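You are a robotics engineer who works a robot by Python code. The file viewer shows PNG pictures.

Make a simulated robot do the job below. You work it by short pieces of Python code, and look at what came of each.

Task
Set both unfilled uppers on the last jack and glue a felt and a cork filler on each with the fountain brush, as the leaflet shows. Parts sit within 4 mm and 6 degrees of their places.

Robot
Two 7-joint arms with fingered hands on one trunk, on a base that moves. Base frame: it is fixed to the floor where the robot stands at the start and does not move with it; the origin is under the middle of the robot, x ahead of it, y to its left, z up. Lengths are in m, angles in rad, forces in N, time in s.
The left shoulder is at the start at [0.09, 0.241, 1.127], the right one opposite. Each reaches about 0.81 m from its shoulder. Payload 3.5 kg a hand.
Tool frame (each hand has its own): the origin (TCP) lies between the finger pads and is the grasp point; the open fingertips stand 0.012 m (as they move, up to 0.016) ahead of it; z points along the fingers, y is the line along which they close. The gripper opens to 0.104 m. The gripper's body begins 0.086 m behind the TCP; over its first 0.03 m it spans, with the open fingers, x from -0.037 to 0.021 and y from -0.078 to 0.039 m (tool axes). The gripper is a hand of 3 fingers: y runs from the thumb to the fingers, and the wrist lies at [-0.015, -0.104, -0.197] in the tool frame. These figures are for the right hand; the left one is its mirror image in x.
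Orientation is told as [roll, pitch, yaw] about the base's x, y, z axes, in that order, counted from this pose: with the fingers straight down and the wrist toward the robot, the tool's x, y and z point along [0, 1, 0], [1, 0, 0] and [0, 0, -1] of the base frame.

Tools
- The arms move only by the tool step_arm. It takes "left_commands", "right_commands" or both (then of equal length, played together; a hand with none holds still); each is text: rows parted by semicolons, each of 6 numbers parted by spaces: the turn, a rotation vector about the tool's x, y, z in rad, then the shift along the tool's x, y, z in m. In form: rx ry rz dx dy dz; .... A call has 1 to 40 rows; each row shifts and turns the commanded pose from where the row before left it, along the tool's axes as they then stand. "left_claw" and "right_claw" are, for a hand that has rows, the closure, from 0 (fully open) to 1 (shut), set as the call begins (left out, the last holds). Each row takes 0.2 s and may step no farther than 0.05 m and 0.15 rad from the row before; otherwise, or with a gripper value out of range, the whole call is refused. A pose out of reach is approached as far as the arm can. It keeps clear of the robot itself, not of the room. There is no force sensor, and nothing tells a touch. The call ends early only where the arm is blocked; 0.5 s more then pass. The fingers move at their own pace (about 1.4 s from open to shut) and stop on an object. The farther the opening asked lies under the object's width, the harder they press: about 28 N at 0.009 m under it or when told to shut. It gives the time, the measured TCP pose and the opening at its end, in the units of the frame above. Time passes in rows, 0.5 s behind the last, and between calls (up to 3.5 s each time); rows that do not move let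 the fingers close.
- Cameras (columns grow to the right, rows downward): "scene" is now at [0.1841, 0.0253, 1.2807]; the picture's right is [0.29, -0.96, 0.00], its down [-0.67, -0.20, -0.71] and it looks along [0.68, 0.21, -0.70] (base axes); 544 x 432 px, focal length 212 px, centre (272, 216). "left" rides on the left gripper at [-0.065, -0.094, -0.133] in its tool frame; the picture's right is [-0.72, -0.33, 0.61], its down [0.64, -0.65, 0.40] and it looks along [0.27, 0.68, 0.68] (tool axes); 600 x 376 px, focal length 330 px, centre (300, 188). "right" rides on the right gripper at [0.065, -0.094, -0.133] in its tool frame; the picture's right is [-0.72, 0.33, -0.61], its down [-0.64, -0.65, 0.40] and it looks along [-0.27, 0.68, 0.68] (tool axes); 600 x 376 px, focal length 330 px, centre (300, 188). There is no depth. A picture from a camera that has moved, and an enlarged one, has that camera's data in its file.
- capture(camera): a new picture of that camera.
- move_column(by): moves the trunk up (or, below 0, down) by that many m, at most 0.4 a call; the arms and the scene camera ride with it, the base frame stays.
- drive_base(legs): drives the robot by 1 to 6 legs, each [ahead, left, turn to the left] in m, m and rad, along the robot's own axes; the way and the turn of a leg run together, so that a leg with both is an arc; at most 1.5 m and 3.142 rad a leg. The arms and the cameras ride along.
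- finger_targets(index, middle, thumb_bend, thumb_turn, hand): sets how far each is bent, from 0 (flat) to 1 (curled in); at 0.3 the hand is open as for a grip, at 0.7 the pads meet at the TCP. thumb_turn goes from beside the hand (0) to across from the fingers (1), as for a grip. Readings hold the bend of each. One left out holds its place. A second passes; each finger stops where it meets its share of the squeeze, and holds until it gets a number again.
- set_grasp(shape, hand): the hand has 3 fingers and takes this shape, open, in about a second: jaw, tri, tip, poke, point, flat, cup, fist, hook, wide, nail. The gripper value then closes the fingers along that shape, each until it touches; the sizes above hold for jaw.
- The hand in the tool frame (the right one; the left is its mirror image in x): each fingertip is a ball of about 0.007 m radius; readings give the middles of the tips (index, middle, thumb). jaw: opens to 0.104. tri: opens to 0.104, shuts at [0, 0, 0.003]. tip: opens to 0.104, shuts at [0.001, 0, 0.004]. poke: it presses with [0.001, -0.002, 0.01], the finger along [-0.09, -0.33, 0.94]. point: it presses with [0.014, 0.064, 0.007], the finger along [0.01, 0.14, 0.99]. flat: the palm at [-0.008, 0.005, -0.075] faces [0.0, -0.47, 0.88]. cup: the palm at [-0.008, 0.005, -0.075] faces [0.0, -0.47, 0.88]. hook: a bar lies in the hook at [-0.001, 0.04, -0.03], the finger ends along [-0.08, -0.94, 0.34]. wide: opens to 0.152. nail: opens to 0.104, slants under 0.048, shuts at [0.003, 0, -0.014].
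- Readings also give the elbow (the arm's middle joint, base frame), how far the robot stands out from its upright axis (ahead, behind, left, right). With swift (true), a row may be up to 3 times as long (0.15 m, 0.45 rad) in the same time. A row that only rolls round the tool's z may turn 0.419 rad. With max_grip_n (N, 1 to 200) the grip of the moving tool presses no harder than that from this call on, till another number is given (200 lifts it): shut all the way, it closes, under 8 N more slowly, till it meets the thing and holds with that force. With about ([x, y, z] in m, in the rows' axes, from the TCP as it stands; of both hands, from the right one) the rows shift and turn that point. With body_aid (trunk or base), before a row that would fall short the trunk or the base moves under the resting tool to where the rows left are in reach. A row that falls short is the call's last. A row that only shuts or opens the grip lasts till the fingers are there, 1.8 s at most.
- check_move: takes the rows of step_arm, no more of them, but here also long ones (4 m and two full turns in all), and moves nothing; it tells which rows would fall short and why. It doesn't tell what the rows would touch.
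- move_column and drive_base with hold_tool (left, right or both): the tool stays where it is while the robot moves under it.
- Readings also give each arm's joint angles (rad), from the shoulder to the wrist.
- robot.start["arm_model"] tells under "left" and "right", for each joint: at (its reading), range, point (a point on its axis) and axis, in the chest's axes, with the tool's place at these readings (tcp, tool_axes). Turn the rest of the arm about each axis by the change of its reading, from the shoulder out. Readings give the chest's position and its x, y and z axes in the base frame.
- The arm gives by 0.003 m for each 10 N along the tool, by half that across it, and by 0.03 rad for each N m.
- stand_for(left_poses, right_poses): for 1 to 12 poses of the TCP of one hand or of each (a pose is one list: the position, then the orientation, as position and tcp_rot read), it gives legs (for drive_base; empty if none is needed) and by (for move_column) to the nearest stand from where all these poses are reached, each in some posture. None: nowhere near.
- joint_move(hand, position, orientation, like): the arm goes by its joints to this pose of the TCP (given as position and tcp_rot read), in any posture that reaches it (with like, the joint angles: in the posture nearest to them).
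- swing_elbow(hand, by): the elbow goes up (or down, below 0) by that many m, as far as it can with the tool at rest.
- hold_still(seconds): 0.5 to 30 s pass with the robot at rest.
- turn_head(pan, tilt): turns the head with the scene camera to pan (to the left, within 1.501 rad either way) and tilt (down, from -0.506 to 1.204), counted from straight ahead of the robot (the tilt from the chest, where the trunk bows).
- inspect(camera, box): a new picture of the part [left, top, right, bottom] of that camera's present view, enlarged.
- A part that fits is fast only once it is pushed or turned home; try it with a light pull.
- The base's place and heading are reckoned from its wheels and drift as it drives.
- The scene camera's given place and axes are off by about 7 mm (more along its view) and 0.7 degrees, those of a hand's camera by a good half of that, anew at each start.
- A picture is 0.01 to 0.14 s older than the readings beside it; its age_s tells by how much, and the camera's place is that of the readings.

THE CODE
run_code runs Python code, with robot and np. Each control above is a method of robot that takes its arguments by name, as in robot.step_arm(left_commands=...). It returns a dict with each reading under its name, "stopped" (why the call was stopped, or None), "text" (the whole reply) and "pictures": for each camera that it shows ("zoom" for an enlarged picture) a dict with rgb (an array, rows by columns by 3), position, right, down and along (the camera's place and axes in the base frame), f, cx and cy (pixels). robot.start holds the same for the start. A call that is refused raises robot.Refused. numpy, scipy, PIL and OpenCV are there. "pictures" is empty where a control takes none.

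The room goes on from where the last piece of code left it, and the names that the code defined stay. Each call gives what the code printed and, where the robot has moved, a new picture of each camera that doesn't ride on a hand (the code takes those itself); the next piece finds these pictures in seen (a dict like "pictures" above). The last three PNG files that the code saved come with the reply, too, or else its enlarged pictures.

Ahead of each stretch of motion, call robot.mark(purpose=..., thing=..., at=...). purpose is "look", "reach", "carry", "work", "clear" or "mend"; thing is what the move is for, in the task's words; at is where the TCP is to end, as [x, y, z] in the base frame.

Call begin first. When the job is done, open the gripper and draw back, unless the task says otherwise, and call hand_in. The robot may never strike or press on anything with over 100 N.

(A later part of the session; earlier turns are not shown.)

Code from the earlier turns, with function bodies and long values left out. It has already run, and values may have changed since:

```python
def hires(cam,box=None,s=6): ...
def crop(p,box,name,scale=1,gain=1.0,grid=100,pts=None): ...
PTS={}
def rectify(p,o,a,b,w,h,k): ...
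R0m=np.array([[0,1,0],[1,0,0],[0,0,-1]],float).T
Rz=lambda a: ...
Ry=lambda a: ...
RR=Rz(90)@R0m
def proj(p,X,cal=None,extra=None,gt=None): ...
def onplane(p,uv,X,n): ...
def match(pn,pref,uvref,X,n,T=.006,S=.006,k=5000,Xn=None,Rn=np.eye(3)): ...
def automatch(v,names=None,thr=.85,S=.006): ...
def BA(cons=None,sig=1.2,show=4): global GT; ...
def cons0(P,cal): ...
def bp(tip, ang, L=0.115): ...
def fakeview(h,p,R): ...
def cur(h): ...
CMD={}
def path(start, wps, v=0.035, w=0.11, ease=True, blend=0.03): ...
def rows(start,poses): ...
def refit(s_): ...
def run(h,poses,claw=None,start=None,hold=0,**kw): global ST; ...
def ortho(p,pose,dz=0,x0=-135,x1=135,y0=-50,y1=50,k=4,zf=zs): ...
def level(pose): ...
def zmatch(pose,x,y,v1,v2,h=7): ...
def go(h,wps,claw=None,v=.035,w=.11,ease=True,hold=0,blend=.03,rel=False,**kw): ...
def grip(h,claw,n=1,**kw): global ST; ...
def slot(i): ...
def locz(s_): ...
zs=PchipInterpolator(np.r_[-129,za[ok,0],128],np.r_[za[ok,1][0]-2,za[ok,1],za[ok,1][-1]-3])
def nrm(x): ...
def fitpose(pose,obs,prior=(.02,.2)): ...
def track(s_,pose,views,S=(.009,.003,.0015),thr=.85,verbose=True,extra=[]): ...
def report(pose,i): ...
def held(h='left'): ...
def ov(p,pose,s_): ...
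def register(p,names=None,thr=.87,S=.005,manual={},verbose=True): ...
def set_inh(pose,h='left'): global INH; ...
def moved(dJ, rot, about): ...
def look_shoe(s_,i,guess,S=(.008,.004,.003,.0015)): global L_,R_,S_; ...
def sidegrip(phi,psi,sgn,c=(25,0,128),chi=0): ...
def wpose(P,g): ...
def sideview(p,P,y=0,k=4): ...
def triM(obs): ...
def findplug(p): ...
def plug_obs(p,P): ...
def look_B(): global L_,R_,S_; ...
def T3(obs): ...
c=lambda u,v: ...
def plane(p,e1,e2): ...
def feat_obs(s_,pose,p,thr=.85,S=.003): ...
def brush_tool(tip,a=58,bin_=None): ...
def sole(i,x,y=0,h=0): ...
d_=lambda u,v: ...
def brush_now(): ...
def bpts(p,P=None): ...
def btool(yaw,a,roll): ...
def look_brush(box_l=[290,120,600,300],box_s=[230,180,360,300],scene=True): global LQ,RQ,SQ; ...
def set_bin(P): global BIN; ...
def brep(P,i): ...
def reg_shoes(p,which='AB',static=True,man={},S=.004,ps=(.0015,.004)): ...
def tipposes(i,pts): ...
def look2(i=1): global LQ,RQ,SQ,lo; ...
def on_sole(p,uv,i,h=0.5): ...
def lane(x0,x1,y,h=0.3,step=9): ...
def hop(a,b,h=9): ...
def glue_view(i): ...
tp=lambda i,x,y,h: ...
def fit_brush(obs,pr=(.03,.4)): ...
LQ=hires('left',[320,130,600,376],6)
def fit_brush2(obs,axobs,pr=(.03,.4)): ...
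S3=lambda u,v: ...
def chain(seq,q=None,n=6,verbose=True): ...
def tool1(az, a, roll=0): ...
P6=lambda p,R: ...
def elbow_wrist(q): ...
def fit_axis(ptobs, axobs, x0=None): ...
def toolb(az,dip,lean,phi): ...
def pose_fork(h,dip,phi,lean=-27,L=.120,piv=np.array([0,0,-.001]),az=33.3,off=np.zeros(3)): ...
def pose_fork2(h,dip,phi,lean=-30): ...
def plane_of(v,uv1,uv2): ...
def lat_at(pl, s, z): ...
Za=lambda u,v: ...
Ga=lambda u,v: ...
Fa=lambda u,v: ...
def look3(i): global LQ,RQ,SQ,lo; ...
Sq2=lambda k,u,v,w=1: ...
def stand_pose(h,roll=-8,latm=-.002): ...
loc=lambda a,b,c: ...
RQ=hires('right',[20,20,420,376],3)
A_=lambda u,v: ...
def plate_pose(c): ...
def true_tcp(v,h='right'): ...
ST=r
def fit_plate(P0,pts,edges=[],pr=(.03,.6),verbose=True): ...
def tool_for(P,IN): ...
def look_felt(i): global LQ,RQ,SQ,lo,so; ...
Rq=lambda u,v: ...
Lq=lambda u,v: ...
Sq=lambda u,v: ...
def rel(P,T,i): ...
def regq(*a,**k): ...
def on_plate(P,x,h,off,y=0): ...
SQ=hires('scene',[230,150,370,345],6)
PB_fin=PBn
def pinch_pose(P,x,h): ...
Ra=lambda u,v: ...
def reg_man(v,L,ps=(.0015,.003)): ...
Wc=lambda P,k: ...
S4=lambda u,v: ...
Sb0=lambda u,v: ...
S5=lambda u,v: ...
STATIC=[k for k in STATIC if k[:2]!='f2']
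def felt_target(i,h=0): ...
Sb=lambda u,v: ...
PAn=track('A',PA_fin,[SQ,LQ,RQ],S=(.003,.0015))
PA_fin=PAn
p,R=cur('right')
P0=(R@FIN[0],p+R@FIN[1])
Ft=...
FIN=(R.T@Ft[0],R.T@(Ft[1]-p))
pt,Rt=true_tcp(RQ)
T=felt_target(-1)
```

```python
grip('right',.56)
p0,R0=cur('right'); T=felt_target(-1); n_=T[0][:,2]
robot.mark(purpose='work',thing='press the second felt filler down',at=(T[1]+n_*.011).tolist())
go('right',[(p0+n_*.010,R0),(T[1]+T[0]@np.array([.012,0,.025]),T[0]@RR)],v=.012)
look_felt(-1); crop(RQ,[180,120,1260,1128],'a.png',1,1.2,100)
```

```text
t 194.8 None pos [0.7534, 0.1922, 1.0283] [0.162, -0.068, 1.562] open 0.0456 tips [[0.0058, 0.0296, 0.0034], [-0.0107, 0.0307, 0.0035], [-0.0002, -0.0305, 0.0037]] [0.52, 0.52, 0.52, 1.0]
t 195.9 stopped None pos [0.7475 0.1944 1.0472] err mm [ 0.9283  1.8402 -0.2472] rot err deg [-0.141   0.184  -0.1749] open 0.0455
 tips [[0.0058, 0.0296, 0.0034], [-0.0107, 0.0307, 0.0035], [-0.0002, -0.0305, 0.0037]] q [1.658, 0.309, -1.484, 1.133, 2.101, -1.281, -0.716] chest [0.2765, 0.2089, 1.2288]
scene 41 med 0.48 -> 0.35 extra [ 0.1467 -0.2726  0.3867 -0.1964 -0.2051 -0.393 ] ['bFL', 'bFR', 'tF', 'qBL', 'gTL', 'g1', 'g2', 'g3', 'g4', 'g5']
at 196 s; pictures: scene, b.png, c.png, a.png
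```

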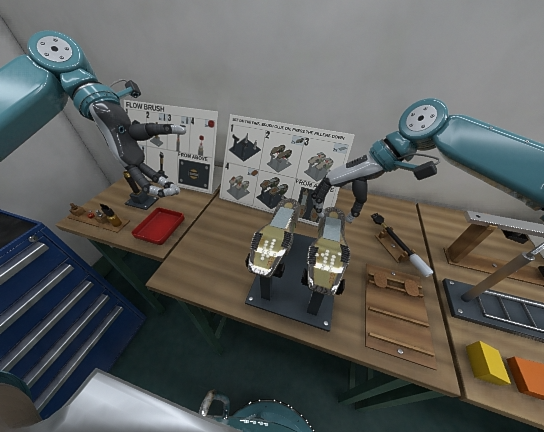

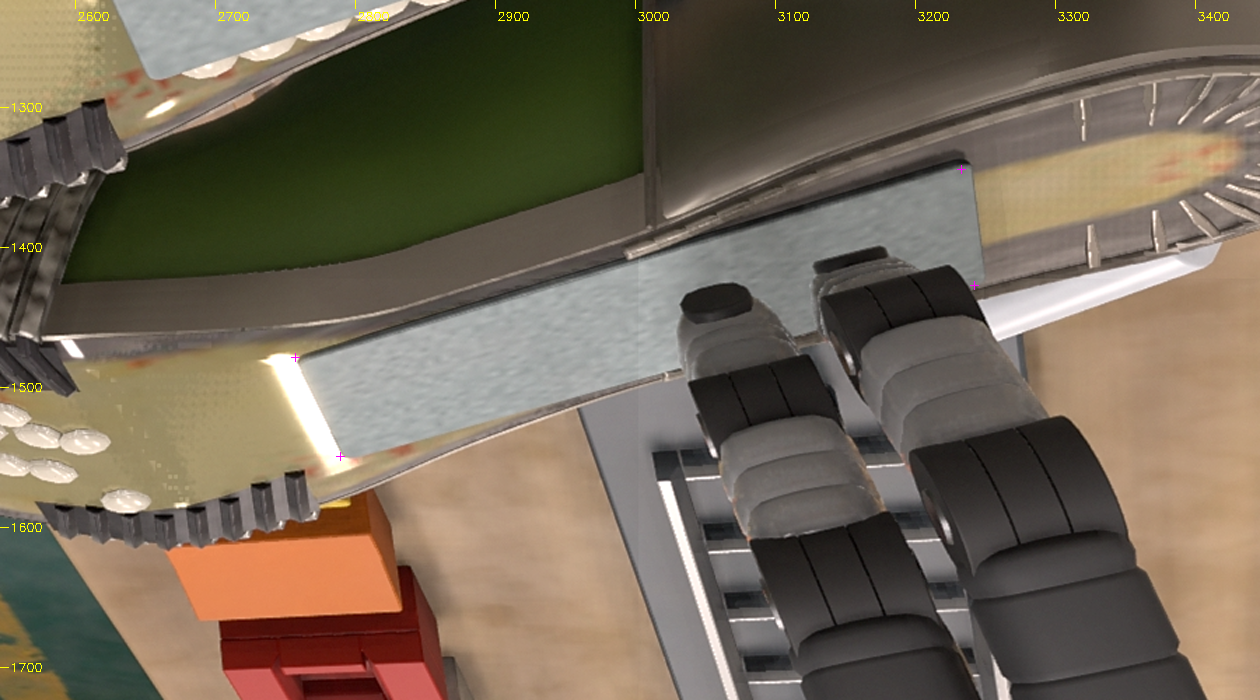

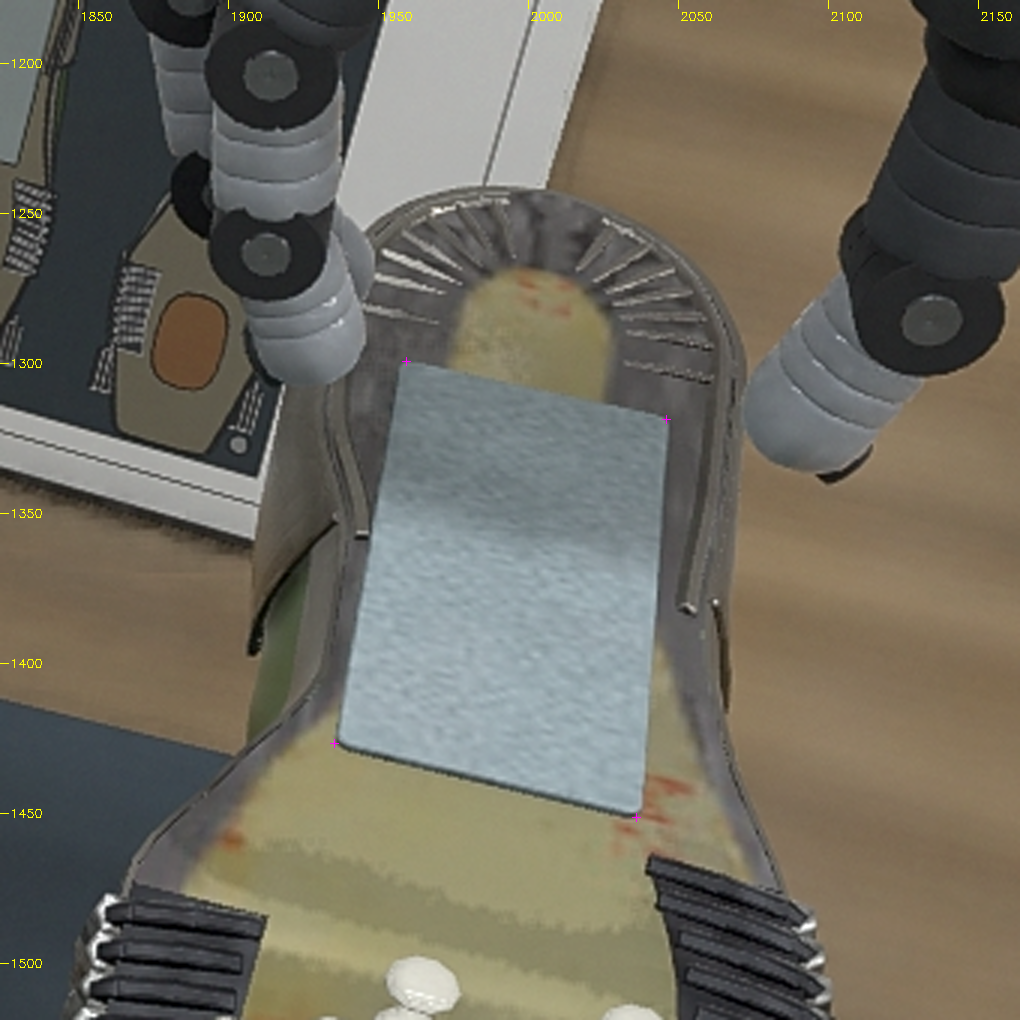

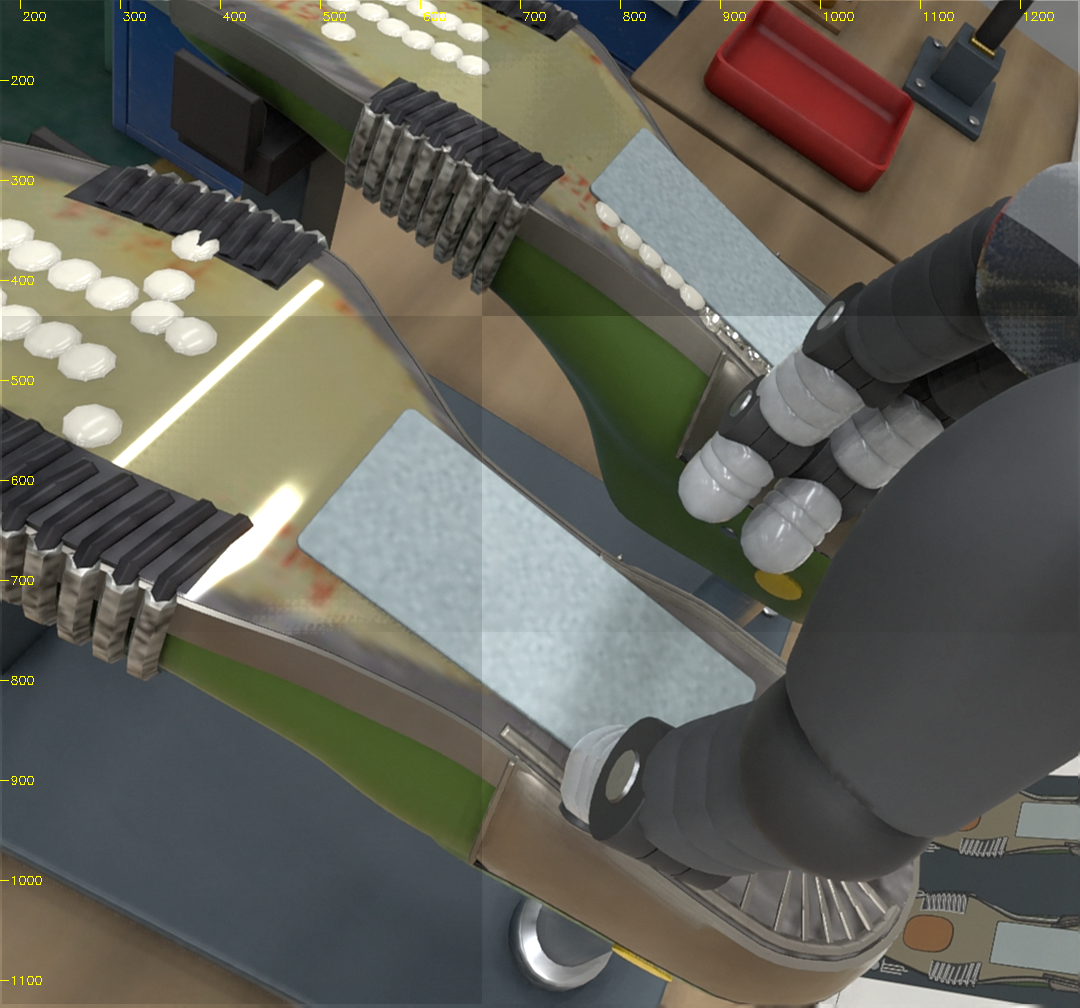

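```python
import inspect as _ins
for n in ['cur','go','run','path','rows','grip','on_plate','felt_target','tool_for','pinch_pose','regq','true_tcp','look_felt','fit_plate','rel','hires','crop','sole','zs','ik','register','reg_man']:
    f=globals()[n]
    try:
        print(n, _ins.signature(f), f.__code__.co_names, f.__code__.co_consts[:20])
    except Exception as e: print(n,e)
print(cur('right'), CMD['right'])
print(PTS); print(STATIC)
```

```text
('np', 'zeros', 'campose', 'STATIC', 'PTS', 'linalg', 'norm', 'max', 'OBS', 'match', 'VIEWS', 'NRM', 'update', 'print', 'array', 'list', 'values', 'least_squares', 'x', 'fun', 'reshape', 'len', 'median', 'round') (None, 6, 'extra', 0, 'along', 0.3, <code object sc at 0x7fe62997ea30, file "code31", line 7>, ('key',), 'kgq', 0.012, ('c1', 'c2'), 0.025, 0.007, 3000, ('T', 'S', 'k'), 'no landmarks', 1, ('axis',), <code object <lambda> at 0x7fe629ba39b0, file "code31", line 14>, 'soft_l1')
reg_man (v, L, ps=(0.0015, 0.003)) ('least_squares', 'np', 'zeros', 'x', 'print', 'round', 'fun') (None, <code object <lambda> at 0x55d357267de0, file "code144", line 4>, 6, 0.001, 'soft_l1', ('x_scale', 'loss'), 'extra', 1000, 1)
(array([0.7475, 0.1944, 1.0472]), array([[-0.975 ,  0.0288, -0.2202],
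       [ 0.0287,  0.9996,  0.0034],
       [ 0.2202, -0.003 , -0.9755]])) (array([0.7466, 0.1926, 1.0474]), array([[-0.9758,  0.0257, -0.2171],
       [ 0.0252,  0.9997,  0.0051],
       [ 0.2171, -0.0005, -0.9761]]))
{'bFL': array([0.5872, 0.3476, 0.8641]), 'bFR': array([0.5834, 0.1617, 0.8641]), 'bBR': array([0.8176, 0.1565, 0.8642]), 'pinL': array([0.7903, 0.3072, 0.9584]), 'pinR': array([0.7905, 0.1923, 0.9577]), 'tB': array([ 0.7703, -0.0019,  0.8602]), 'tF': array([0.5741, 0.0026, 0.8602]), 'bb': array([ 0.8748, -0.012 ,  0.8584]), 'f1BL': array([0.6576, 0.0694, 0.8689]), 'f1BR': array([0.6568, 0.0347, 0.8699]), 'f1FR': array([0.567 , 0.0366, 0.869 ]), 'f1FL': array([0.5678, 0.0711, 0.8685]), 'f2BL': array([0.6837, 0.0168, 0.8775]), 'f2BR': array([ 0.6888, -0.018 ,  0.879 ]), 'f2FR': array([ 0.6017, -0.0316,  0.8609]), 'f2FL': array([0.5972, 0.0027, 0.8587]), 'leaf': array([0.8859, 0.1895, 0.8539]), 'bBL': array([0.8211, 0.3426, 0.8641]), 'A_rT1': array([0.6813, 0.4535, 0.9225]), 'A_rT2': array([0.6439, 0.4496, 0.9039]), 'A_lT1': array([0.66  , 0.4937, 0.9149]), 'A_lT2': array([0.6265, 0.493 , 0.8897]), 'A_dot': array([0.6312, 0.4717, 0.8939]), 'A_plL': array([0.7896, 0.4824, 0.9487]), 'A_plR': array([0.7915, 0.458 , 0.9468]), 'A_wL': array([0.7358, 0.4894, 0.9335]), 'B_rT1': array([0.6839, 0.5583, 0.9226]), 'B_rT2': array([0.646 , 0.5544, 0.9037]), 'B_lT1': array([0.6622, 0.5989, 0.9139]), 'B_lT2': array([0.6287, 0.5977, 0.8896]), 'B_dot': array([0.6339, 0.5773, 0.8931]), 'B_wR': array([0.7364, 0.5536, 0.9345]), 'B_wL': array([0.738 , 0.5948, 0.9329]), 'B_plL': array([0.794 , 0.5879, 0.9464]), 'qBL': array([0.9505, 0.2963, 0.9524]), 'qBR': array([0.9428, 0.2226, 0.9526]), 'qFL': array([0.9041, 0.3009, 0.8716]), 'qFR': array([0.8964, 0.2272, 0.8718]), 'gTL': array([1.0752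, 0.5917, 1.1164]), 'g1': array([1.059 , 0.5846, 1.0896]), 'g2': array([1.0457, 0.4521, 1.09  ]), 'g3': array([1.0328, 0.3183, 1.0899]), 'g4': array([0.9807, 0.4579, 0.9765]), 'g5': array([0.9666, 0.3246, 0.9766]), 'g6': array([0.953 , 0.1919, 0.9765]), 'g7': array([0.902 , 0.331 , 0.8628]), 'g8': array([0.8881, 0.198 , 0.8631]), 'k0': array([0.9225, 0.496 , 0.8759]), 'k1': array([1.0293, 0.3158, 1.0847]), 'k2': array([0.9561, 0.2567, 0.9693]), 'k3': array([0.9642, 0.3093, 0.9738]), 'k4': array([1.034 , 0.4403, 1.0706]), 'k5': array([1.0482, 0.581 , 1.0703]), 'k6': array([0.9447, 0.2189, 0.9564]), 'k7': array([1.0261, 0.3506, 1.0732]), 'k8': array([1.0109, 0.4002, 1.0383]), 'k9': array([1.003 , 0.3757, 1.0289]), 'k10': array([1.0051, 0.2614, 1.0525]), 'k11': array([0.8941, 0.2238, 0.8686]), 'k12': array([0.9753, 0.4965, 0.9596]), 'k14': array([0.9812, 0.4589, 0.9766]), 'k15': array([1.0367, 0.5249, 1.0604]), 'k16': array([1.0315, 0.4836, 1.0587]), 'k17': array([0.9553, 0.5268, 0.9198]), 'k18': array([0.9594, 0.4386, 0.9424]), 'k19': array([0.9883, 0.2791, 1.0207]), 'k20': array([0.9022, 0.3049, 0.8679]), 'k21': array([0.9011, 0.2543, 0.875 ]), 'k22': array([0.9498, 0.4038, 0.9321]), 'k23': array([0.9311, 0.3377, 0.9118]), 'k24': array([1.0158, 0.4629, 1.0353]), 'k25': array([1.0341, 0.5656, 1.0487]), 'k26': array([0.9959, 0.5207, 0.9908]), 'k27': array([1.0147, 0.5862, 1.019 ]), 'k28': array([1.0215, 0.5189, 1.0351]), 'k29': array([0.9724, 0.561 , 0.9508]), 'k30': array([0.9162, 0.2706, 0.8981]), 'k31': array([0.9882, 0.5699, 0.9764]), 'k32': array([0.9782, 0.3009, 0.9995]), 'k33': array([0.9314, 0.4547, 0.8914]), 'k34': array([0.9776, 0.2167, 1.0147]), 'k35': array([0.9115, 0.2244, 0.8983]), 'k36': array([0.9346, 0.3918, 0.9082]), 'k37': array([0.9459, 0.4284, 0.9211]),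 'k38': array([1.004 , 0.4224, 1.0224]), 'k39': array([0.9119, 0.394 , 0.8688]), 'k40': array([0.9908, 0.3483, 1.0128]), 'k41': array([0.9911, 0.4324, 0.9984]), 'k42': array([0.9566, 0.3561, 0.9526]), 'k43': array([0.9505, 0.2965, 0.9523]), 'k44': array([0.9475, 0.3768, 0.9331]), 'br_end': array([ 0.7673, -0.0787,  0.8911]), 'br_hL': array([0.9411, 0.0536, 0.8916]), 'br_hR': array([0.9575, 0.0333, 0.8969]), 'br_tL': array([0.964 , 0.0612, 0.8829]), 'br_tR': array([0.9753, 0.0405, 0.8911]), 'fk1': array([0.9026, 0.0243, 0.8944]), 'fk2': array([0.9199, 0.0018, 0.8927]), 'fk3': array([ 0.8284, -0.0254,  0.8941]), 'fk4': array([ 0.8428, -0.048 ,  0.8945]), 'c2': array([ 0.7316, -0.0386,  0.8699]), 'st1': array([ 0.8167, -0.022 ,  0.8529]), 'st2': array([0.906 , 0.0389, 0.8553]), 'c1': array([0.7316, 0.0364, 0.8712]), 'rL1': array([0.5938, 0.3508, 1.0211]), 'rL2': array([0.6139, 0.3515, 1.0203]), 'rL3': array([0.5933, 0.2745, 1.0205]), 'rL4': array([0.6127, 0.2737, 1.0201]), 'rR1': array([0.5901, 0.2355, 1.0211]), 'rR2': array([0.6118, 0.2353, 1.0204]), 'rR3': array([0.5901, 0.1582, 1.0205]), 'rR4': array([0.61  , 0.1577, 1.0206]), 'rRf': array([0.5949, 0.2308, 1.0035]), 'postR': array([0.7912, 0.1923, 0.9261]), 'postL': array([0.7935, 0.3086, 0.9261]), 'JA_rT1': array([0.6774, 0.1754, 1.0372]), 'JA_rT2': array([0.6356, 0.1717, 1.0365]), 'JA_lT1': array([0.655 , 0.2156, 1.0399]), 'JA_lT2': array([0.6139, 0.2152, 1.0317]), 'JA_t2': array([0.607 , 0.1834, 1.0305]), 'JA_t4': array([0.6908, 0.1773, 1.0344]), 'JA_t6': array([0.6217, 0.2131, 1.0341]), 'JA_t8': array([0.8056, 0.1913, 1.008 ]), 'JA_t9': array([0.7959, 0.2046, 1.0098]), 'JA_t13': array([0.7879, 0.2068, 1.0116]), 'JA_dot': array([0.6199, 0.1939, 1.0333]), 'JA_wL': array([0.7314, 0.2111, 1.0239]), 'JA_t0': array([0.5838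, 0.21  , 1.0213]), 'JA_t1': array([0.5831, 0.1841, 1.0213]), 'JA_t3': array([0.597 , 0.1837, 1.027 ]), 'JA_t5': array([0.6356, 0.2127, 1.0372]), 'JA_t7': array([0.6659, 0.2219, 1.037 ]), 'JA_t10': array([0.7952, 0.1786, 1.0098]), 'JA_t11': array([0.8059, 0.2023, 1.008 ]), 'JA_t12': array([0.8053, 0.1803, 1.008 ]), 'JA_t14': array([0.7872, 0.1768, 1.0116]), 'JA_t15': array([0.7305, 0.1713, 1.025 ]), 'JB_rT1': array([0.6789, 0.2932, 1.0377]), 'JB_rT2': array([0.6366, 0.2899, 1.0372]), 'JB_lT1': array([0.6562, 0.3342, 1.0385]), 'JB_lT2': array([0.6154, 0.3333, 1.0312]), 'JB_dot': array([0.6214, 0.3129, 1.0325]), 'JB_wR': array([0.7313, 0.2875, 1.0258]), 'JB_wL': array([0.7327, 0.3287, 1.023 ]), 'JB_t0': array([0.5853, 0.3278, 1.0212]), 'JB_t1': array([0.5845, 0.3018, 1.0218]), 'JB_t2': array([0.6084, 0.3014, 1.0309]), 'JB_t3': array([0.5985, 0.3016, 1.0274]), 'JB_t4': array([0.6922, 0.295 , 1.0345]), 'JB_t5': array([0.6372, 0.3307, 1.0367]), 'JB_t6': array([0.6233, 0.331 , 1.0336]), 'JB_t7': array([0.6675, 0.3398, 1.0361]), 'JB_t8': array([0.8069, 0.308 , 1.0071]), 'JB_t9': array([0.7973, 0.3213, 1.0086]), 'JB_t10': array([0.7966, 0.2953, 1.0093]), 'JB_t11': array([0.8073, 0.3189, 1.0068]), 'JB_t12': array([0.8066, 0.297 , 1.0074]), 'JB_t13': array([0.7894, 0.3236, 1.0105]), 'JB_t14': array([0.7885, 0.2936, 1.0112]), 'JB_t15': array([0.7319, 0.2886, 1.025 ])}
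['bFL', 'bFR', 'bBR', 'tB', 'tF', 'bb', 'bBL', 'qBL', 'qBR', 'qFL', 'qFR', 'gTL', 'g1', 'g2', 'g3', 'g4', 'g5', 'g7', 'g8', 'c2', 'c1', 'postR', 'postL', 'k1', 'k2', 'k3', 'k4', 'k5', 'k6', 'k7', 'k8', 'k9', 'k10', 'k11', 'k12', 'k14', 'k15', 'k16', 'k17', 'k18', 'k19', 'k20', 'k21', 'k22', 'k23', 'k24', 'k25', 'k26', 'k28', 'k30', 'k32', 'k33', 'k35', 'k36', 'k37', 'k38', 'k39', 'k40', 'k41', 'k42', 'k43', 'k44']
at 196 s; pictures: none, as the robot has not moved
```

```python
regq(RQ,'AB',S=.006,ps=(.003,.004))
off=true_tcp(RQ)[0]-cur('right')[0]; print('off',off*1000)
P2=felt_target(-1); print(P2)
for x in (0,27,-27): print(on_plate(P2,x,5,off,0)[0])
```

```text
right 20 med 2.27 -> 1.02 extra [-0.0222 -0.95    1.5244 -3.2093 -1.0204 -0.287 ] 
off [-0.175   1.172  -0.9021]
(array([[ 0.9758,  0.0257,  0.2171],
       [-0.0252,  0.9997, -0.0051],
       [-0.2171, -0.0005,  0.9761]]), array([0.7294, 0.193 , 1.0256]))
[0.7287 0.1918 1.0319]
[0.7551 0.1912 1.026 ]
[0.7024 0.1925 1.0377]
at 196 s; pictures: none, as the robot has not moved
```

```python
robot.mark(purpose='work',thing='second felt filler: press it down',at=[float(v) for v in on_plate(P2,-27,5,off,0)[0]])
S=[(7,24),(2,22),(0,19),(0,14),(0,10),(0,7),(0,4.5),(0,4.5),(0,4.5),(0,10),(2,16),(14,18),(25,16),(27,11),(27,7.5),(27,5),(27,5),(27,5),(27,11),(22,17),(0,19),(-22,17),(-27,12),(-27,8),(-27,5),(-27,5)]
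r=run('right',[on_plate(P2,x,h,off,0) for x,h in S],claw=0.95,start=CMD['right'],max_grip_n=200)
print(r['text'][:900] if isinstance(r,dict) else r)
print(cur('right')[0]-CMD['right'][0])
look_felt(-1)
```

```text
t 201.2 stopped None pos [0.704  0.1952 1.0429] err mm [1.6031 2.6747 5.172 ] rot err deg [-0.2651 -0.1563 -0.2887] open 0.0047
 tips [[0.006, 0.0093, 0.0045], [-0.0105, 0.0093, 0.0042], [-0.0009, -0.0107, 0.0035]] q [1.662, 0.422, -1.515, 1.426, 2.061, -1.169, -0.562] chest [0.2768, 0.2083, 1.2276]
time: 201.2
left_position: [0.6603, 0.4989, 1.179]
left_tcp_rot: [1.237, 1.035, 2.915]
left_opening: 0.0942
left_shape: jaw
left_bend: [0.33, 0.33, 0.35, 0.98]
left_fingertips: [[-0.0059, 0.0553, 0.0041], [0.0106, 0.0543, 0.0038], [0.0006, -0.0558, 0.0026]]
left_joint angles: [1.44, 1.196, -0.958, 1.518, 2.367, -1.859, 2.517]
left_elbow: [0.4271, 0.7223, 1.2062]
right_position: [0.704, 0.1952, 1.0429]
right_tcp_rot: [0.216, 0.005, 1.54]
right_opening: 0.0047
right_shape: jaw
right_bend: [0.68, 0.68, 0.68, 1.0]
right_fingertips: [[0.006, 0.0093, 0.0045], [-0.0105, 0.0093, 0.0042], [-0.0009, -0.0107, 0.0035]]
right_joint angles: [1.662, 0.422, -1.515, 1.426, 2.061, -1.169, -0.562]
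right_elbow: [0.5823, -0.1286, 1.2191]
right joints allow a turn about the tool's z of: [3.316, -1.047]
trunk travel left (down, up): [-0.323, 0.431]
robot x, y, heading: [0.2358, 0.2073, -0.002]
stands out: [0.5
[0.0016 0.0027 0.0052]
scene 41 med 0.49 -> 0.39 extra [ 0.1627 -0.247   0.3583 -0.2242 -0.2649 -0.3124] ['bFL', 'bFR', 'tF', 'qBL', 'gTL', 'g1', 'g2', 'g3', 'g4', 'g5']
at 201 s; pictures: scene, a.png, b.png, c.png
```

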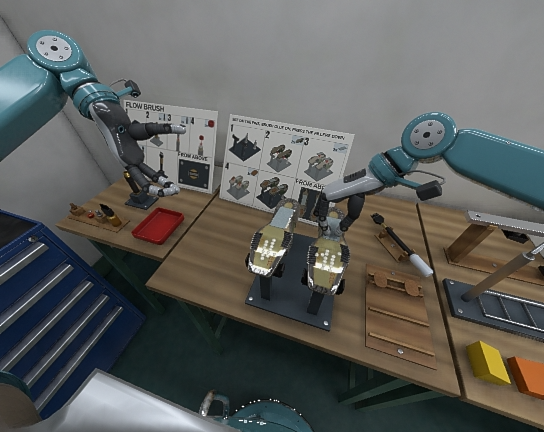

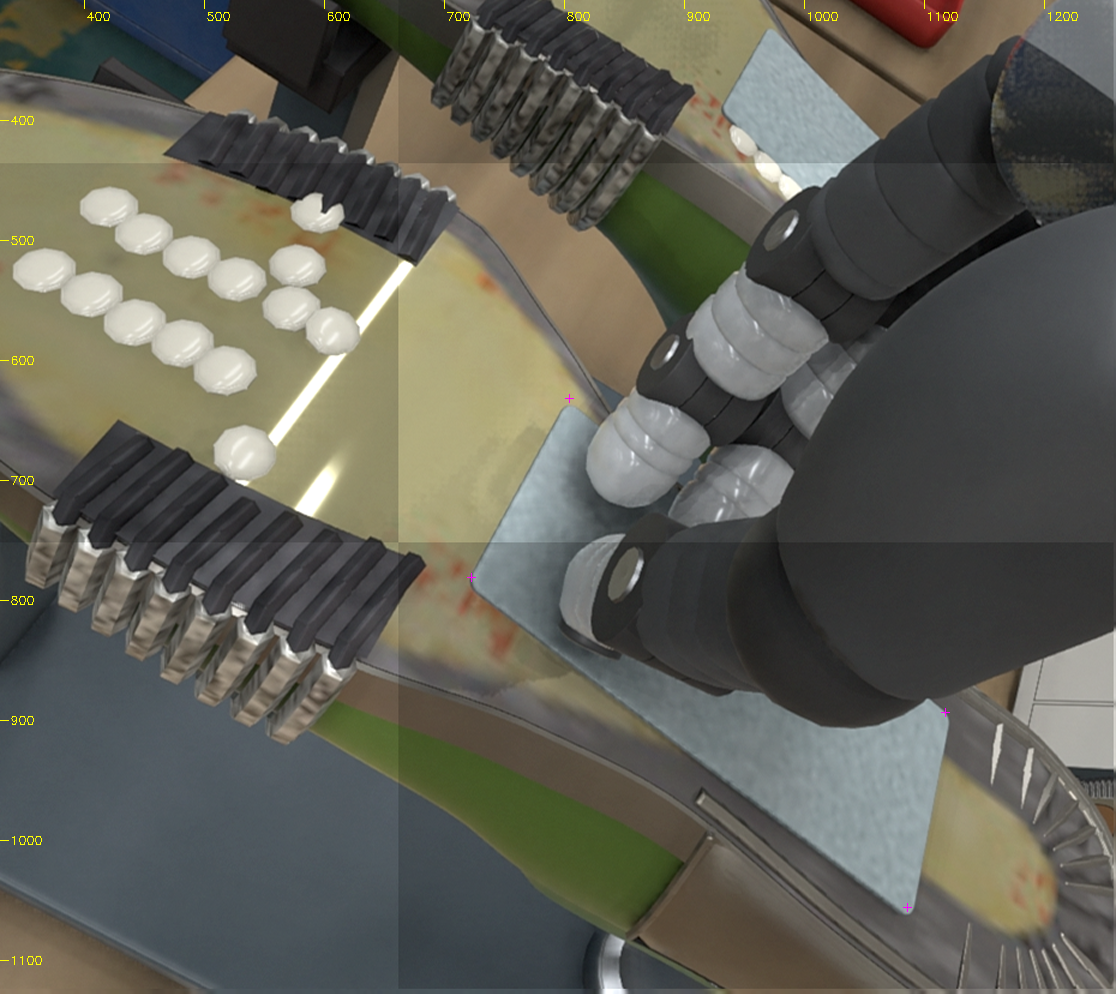

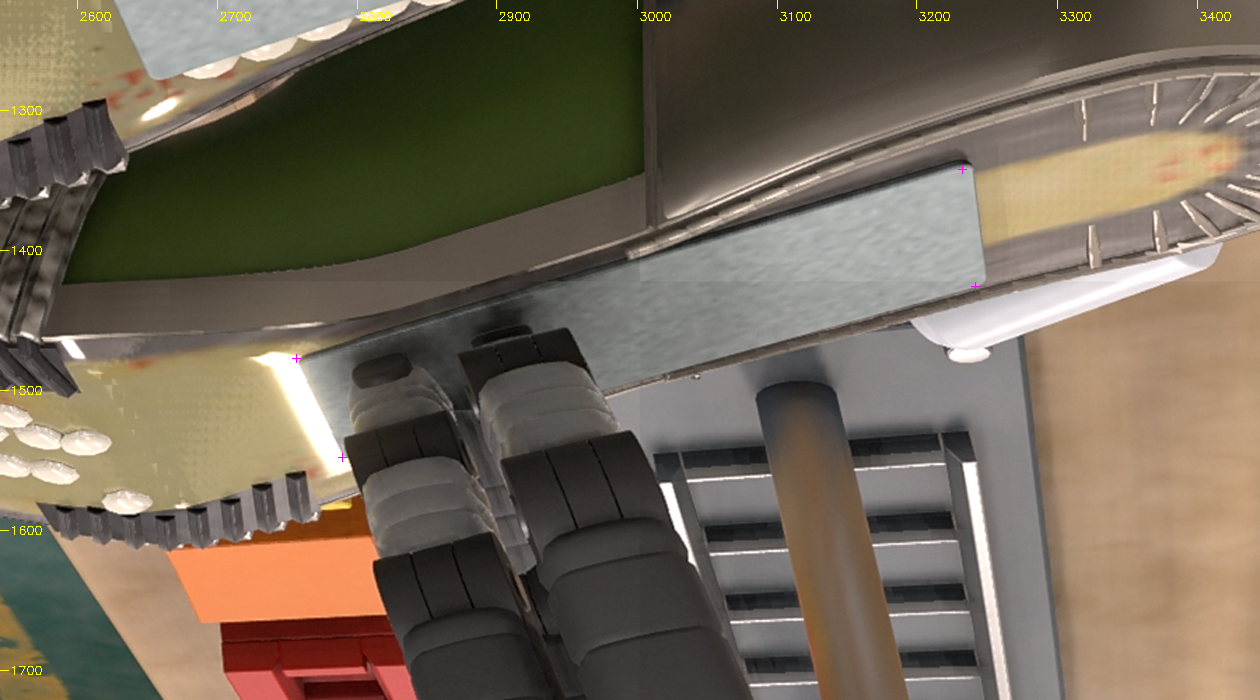

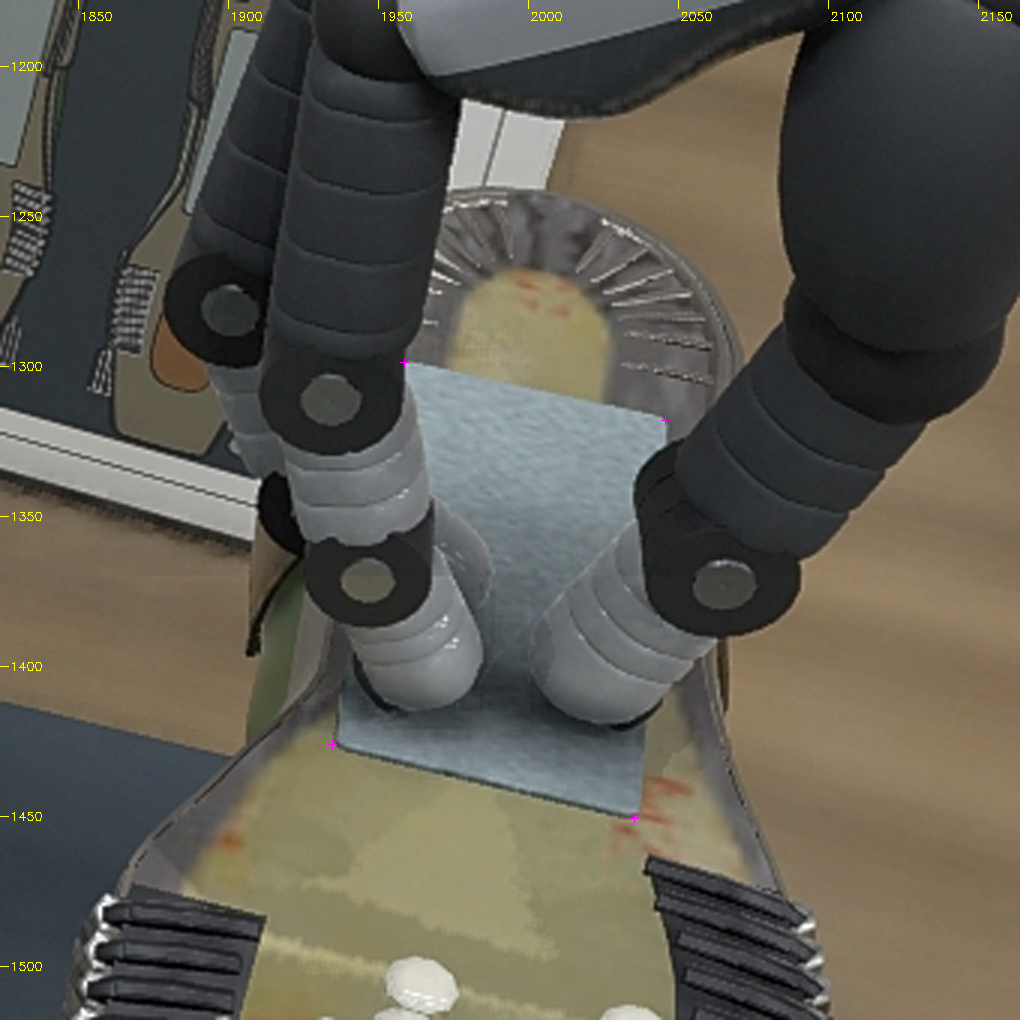

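```python
c1=PTS['c1'];c2=PTS['c2']
u=proj(SQ,np.array([c1,c2])); print(u)
m=u.mean(0)
crop(SQ,[int(m[0]-260),int(m[1]-220),int(m[0]+260),int(m[1]+200)],'a.png',scale=2.4,gain=1.3,grid=50)
im=rectify(SQ,np.array([0.80,0.10,0.871]),np.array([0,-1.,0]),np.array([-1.,0,0]),0.2,0.14,6000)
print(type(im), getattr(im,'shape',None))
from PIL import Image
Image.fromarray(np.clip(im*1.3,0,255).astype('uint8')).save('b.png')
```

```text
[[2284.0423 1677.983 ]
 [2468.6022 1726.18  ]]
<class 'numpy.ndarray'> (840, 1200, 3)
at 201 s; pictures: a.png, b.png
```

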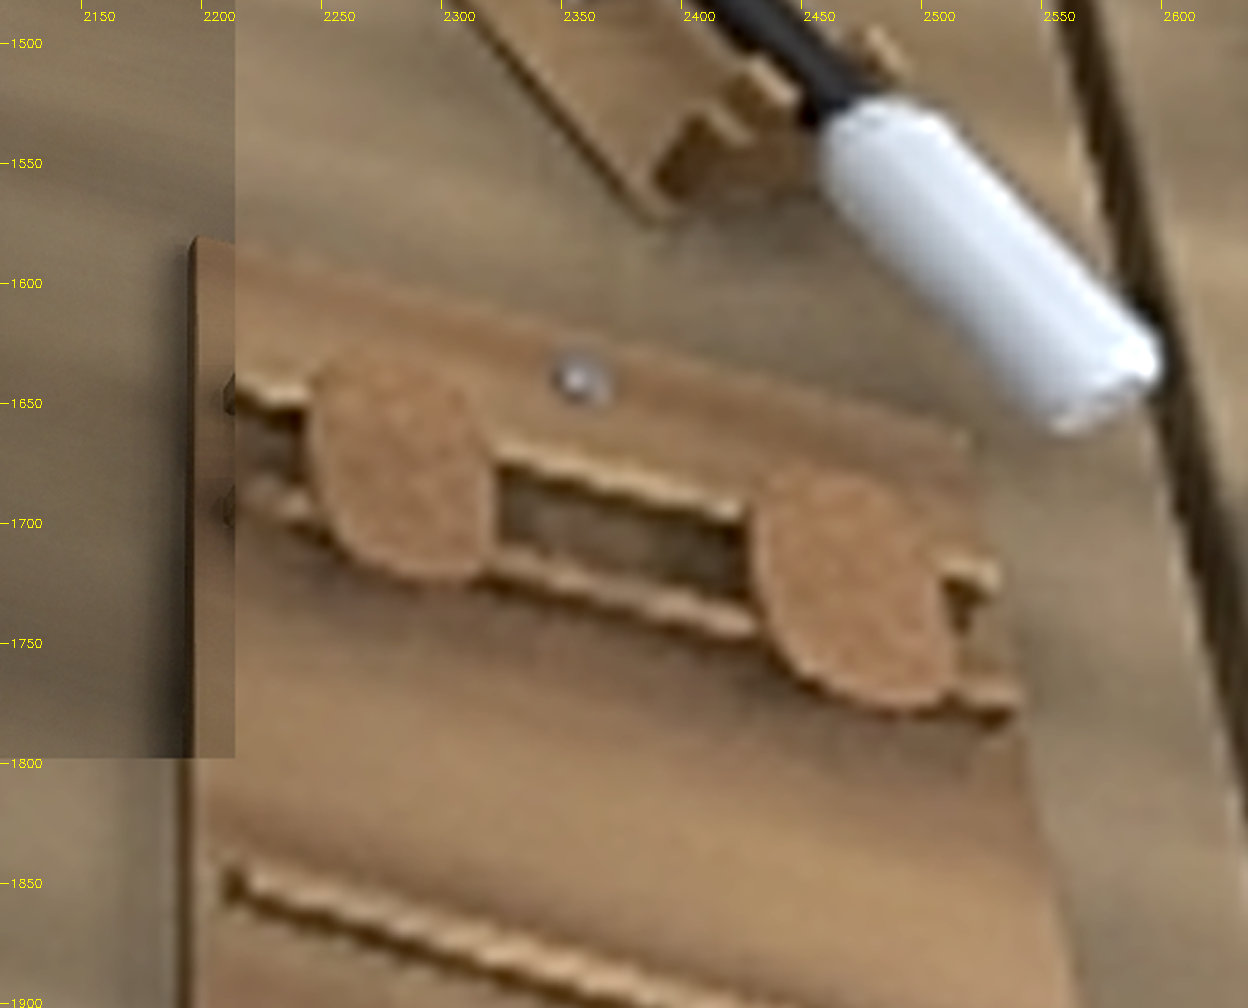

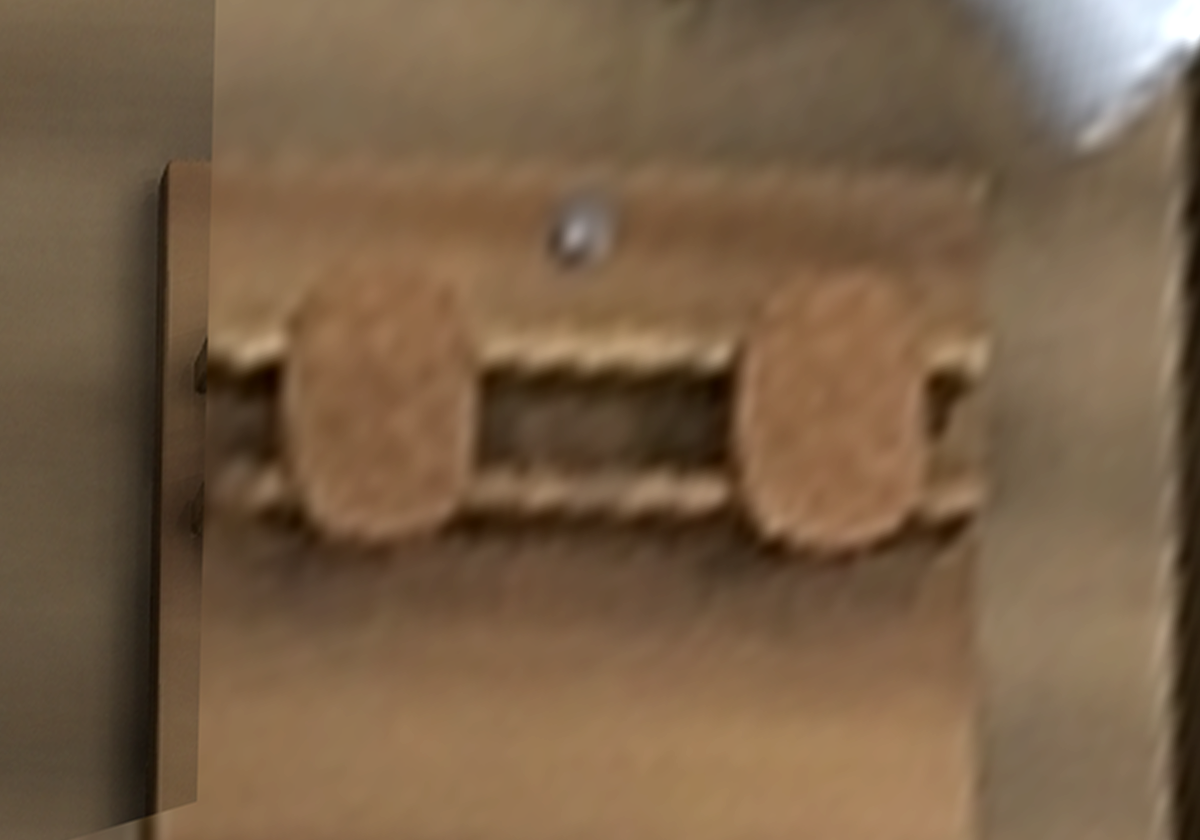

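```python
def cork_target(i,h=0,top=None,dy=0):
    x=-75.6
    Rs,ts=(PA_fin if i<0 else PB_fin)[:2]
    a=sole(i,x-14,dy,0); b=sole(i,x+14,dy,0); c=sole(i,x,dy,0)
    ex=(b-a)/np.linalg.norm(b-a); ey=sole(i,x,10,0)-sole(i,x,-10,0); ey-=ex*(ey@ex); ey/=np.linalg.norm(ey); ez=np.cross(ex,ey)
    return np.c_[ex,ey,ez], c+ez*(4+h)/1000
print(PA_fin,PB_fin)
for i in (1,-1): print(cork_target(i))
print([(x,round(float(zs(x)),1)) for x in range(-125,-10,5)])
p0,R0=CMD['right']
C1=(np.eye(3),PTS['c1'].copy()); C2=(np.eye(3),PTS['c2'].copy())
def cpinch(P,h,x=0,y=1.8): return P[1]+P[0]@np.array([x,y,h])/1000, P[0]@R0m
wps=[(p0+np.array([0.004,-0.005,0.035]),R0),(np.array([0.722,0.075,1.06]),Rz(25)@R0m),cpinch(C1,100),cpinch(C1,25)]
ps=path(CMD['right'],wps,v=0.04,w=0.14); print(len(ps))
print(robot.check_move(right_commands=rows(CMD['right'],ps))['text'][:600])
seq=wps+[cpinch(C1,3),cpinch(C1,200),cpinch(cork_target(1),50),cpinch(cork_target(1),8),cpinch(cork_target(1),50),cpinch(C2,200),cpinch(C2,3),cpinch(C2,200),cpinch(cork_target(-1),50),cpinch(cork_target(-1),8)]
print(robot.check_move(right_commands=rows(CMD['right'],seq))['text'][:900])
chain([CMD['right']]+seq)
```

```text
(array([[ 0.9996,  0.0257, -0.015 ],
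       [-0.0257,  0.9997,  0.0008],
       [ 0.015 , -0.0005,  0.9999]]), array([0.7038, 0.1939, 0.8643])) (array([[ 0.9995,  0.0293, -0.0095],
       [-0.029 ,  0.9993,  0.0252],
       [ 0.0102, -0.0249,  0.9996]]), array([0.7043, 0.3074, 0.864 ]))
(array([[ 0.9799,  0.0293, -0.1975],
       [-0.0238,  0.9993,  0.0302],
       [ 0.1982, -0.0249,  0.9798]]), array([0.6264, 0.314 , 1.0389]))
(array([[ 0.9789,  0.0257, -0.2029],
       [-0.0251,  0.9997,  0.0057],
       [ 0.203 , -0.0005,  0.9792]]), array([0.6248, 0.196 , 1.039 ]))
[(-125, 156.5), (-120, 158.1), (-115, 159.9), (-110, 161.8), (-105, 163.8), (-100, 165.7), (-95, 167.3), (-90, 168.7), (-85, 169.9), (-80, 170.9), (-75, 172.0), (-70, 173.1), (-65, 174.0), (-60, 174.2), (-55, 174.1), (-50, 173.9), (-45, 173.7), (-40, 173.4), (-35, 173.2), (-30, 172.9), (-25, 172.7), (-20, 172.3), (-15, 171.4)]
16
every row is in reach
right fingertips at the last pose, as now bent (base frame): [[0.741, 0.045, 0.894], [0.741, 0.028, 0.894], [0.721, 0.038, 0.895]]
every row is in reach
right fingertips at the last pose, as now bent (base frame): [[0.634, 0.205, 1.046], [0.633, 0.188, 1.046], [0.614, 0.199, 1.043]]
Traceback (most recent call last):
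  File "code165", line 18, in <module>
    chain([CMD['right']]+seq)
    ~~~~~^^^^^^^^^^^^^^^^^^^^
  File "code82", line 7, in chain
    for nm,p,R in seq:
        ^^^^^^
ValueError: not enough values to unpack (expected 3, got 2)
at 201 s; pictures: scene
```

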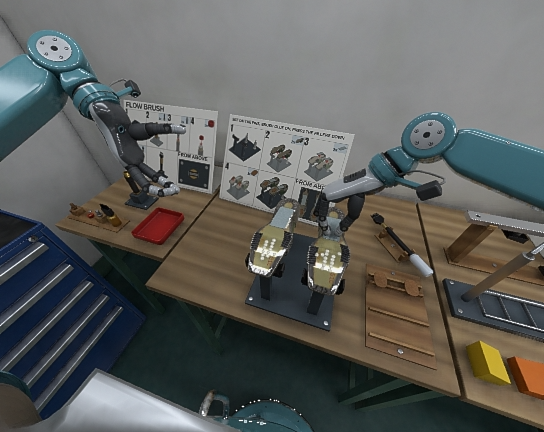

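```python
chain([(str(k),p,R) for k,(p,R) in enumerate([CMD['right']]+seq)])
print([ (j['at'],j['range']) for j in robot.start['arm_model']['right']['joints']] if 'joints' in robot.start['arm_model']['right'] else robot.start['arm_model']['right'].keys())
```

```text
0 [0.702 0.193 1.038] [ 1.44  0.39 -1.19  1.43  1.81 -1.36 -0.5 ] err 0.0 worst 0.0 margin 0.64 0.64
1 [0.706 0.188 1.073] [ 1.51  0.39 -1.18  1.4   1.86 -1.41 -0.48] err 0.0 worst 0.0 margin 0.6 0.6
2 [0.722 0.075 1.06 ] [ 1.63  0.83 -1.4   2.08  1.13 -1.26  0.86] err 0.0 worst 0.0 margin 0.43 0.43
3 [0.732 0.038 0.971] [ 1.42  0.82 -1.47  2.09  0.75 -1.4   1.31] err 0.0 worst 0.0 margin 0.42 0.4
4 [0.732 0.038 0.896] [ 1.1   0.78 -1.33  2.01  0.52 -1.34  1.24] err 0.0 worst 0.0 margin 0.51 0.43
5 [0.732 0.038 0.874] [ 1.    0.75 -1.27  1.97  0.46 -1.32  1.21] err 0.0 worst 0.0 margin 0.55 0.51
6 [0.732 0.038 1.071] [ 1.79  0.83 -1.55  2.1   1.07 -1.43  1.31] err 0.0 worst 0.0 margin 0.41 0.4
7 [0.617 0.317 1.088] [ 2.18 -0.22 -1.75  1.88  1.24 -1.62  2.13] err 0.0 worst 0.0 margin 0.19 0.19
8 [0.625 0.316 1.047] [ 2.02 -0.22 -1.8   1.88  1.09 -1.65  2.14] err 0.0 worst 0.0 margin 0.18 0.18
9 [0.617 0.317 1.088] [ 2.18 -0.22 -1.75  1.88  1.24 -1.62  2.13] err 0.0 worst 0.0 margin 0.19 0.18
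10 [ 0.732 -0.037  1.07 ] [ 1.68  1.05 -1.42  2.12  1.08 -1.38  1.09] err 0.0 worst 0.0 margin 0.39 0.25
11 [ 0.732 -0.037  0.873] [ 0.9   0.95 -1.15  1.98  0.53 -1.17  1.07] err 0.0 worst 0.0 margin 0.53 0.38
12 [ 0.732 -0.037  1.07 ] [ 1.68  1.05 -1.42  2.12  1.08 -1.38  1.09] err 0.0 worst 0.0 margin 0.39 0.38
13 [0.615 0.198 1.088] [ 2.19  0.17 -1.8   2.33  1.15 -1.62  2.21] err 0.0 worst 0.0 margin 0.18 0.13
14 [0.623 0.198 1.047] [ 2.04  0.16 -1.86  2.32  0.99 -1.66  2.23] err 0.0 worst 0.0 margin 0.2 0.19
dict_keys(['at', 'range', 'point', 'axis', 'slides', 'tcp', 'tool_axes'])
at 201 s; pictures: none, as the robot has not moved
```

```python
robot.mark(purpose='reach',thing='first cork filler',at=[float(v) for v in cpinch(C1,3)[0]])
p0,R0=CMD['right']
lift=[(p0+np.array([0.002,0,0.012]),R0)]
r=run('right',lift,start=CMD['right'],claw=0.95) if False else None
wps=[(p0+np.array([0.006,-0.005,0.04]),R0),(np.array([0.722,0.075,1.06]),Rz(25)@R0m),cpinch(C1,100),cpinch(C1,22)]
ps=path(CMD['right'],wps,v=0.04,w=0.14)
for p,R in ps[:4]: print(p)
print(len(ps))
```

```text
[0.7049 0.1904 1.0546]
[0.7087 0.1817 1.0739]
[0.7106 0.1691 1.0748]
[0.7122 0.1557 1.0727]
16
at 201 s; pictures: none, as the robot has not moved
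```

```python
robot.mark(purpose='clear',thing='second felt filler',at=[float(v) for v in ps[1][0]])
r=run('right',ps[:2],start=CMD['right'],claw=0.95)
robot.mark(purpose='reach',thing='first cork filler',at=[float(v) for v in cpinch(C1,3)[0]])
r=run('right',ps[2:],start=CMD['right'],claw=0.45)
RQ=hires('right',None,3); SQ=hires('scene',None,6); register(SQ)
print(RQ['rgb'].shape)
crop(RQ,[0,0,1800,1128],'a.png',scale=0.8,gain=1.1,pts=None)
u=proj(SQ,np.array([c1,c2])); m=u.mean(0)
crop(SQ,[int(m[0]-330),int(m[1]-330),int(m[0]+300),int(m[1]+200)],'b.png',scale=2,gain=1.2,grid=50)
```

```text
t 202.1 stopped None pos [0.7096 0.1833 1.0726] err mm [ 0.8941  1.5644 -1.2604] rot err deg [-0.1069  0.3073 -0.1039] open 0.0052
 tips [[0.0069, 0.0104, 0.0045], [-0.0105, 0.0093, 0.0042], [0.0001, -0.0112, 0.0038]] q [1.709, 0.456, -1.484, 1.438, 2.07, -1.206, -0.503] chest [0.2772, 0.2087, 1.2274]
t 205.3 stopped None pos [0.7323 0.0417 0.8952] err mm [0.6711 3.4968 1.9849] rot err deg [-0.1145  0.1146 -0.0572] open 0.0577
 tips [[0.0063, 0.0355, 0.0038], [-0.0106, 0.0365, 0.0036], [0.0, -0.0371, 0.0028]] q [1.606, 0.737, -1.957, 1.995, 0.628, -1.126, 1.599] chest [0.277, 0.2101, 1.23]
scene 47 med 0.11 -> 0.11 extra [-0.2461  0.2175  0.0169  0.3288  0.2568  0.0755] ['bFL', 'bFR', 'tF', 'qBL', 'qBR', 'gTL', 'g1', 'g2', 'g3', 'g4', 'g5', 'c2']
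(1128, 1800, 3)
at 205 s; pictures: scene, a.png, b.png
```

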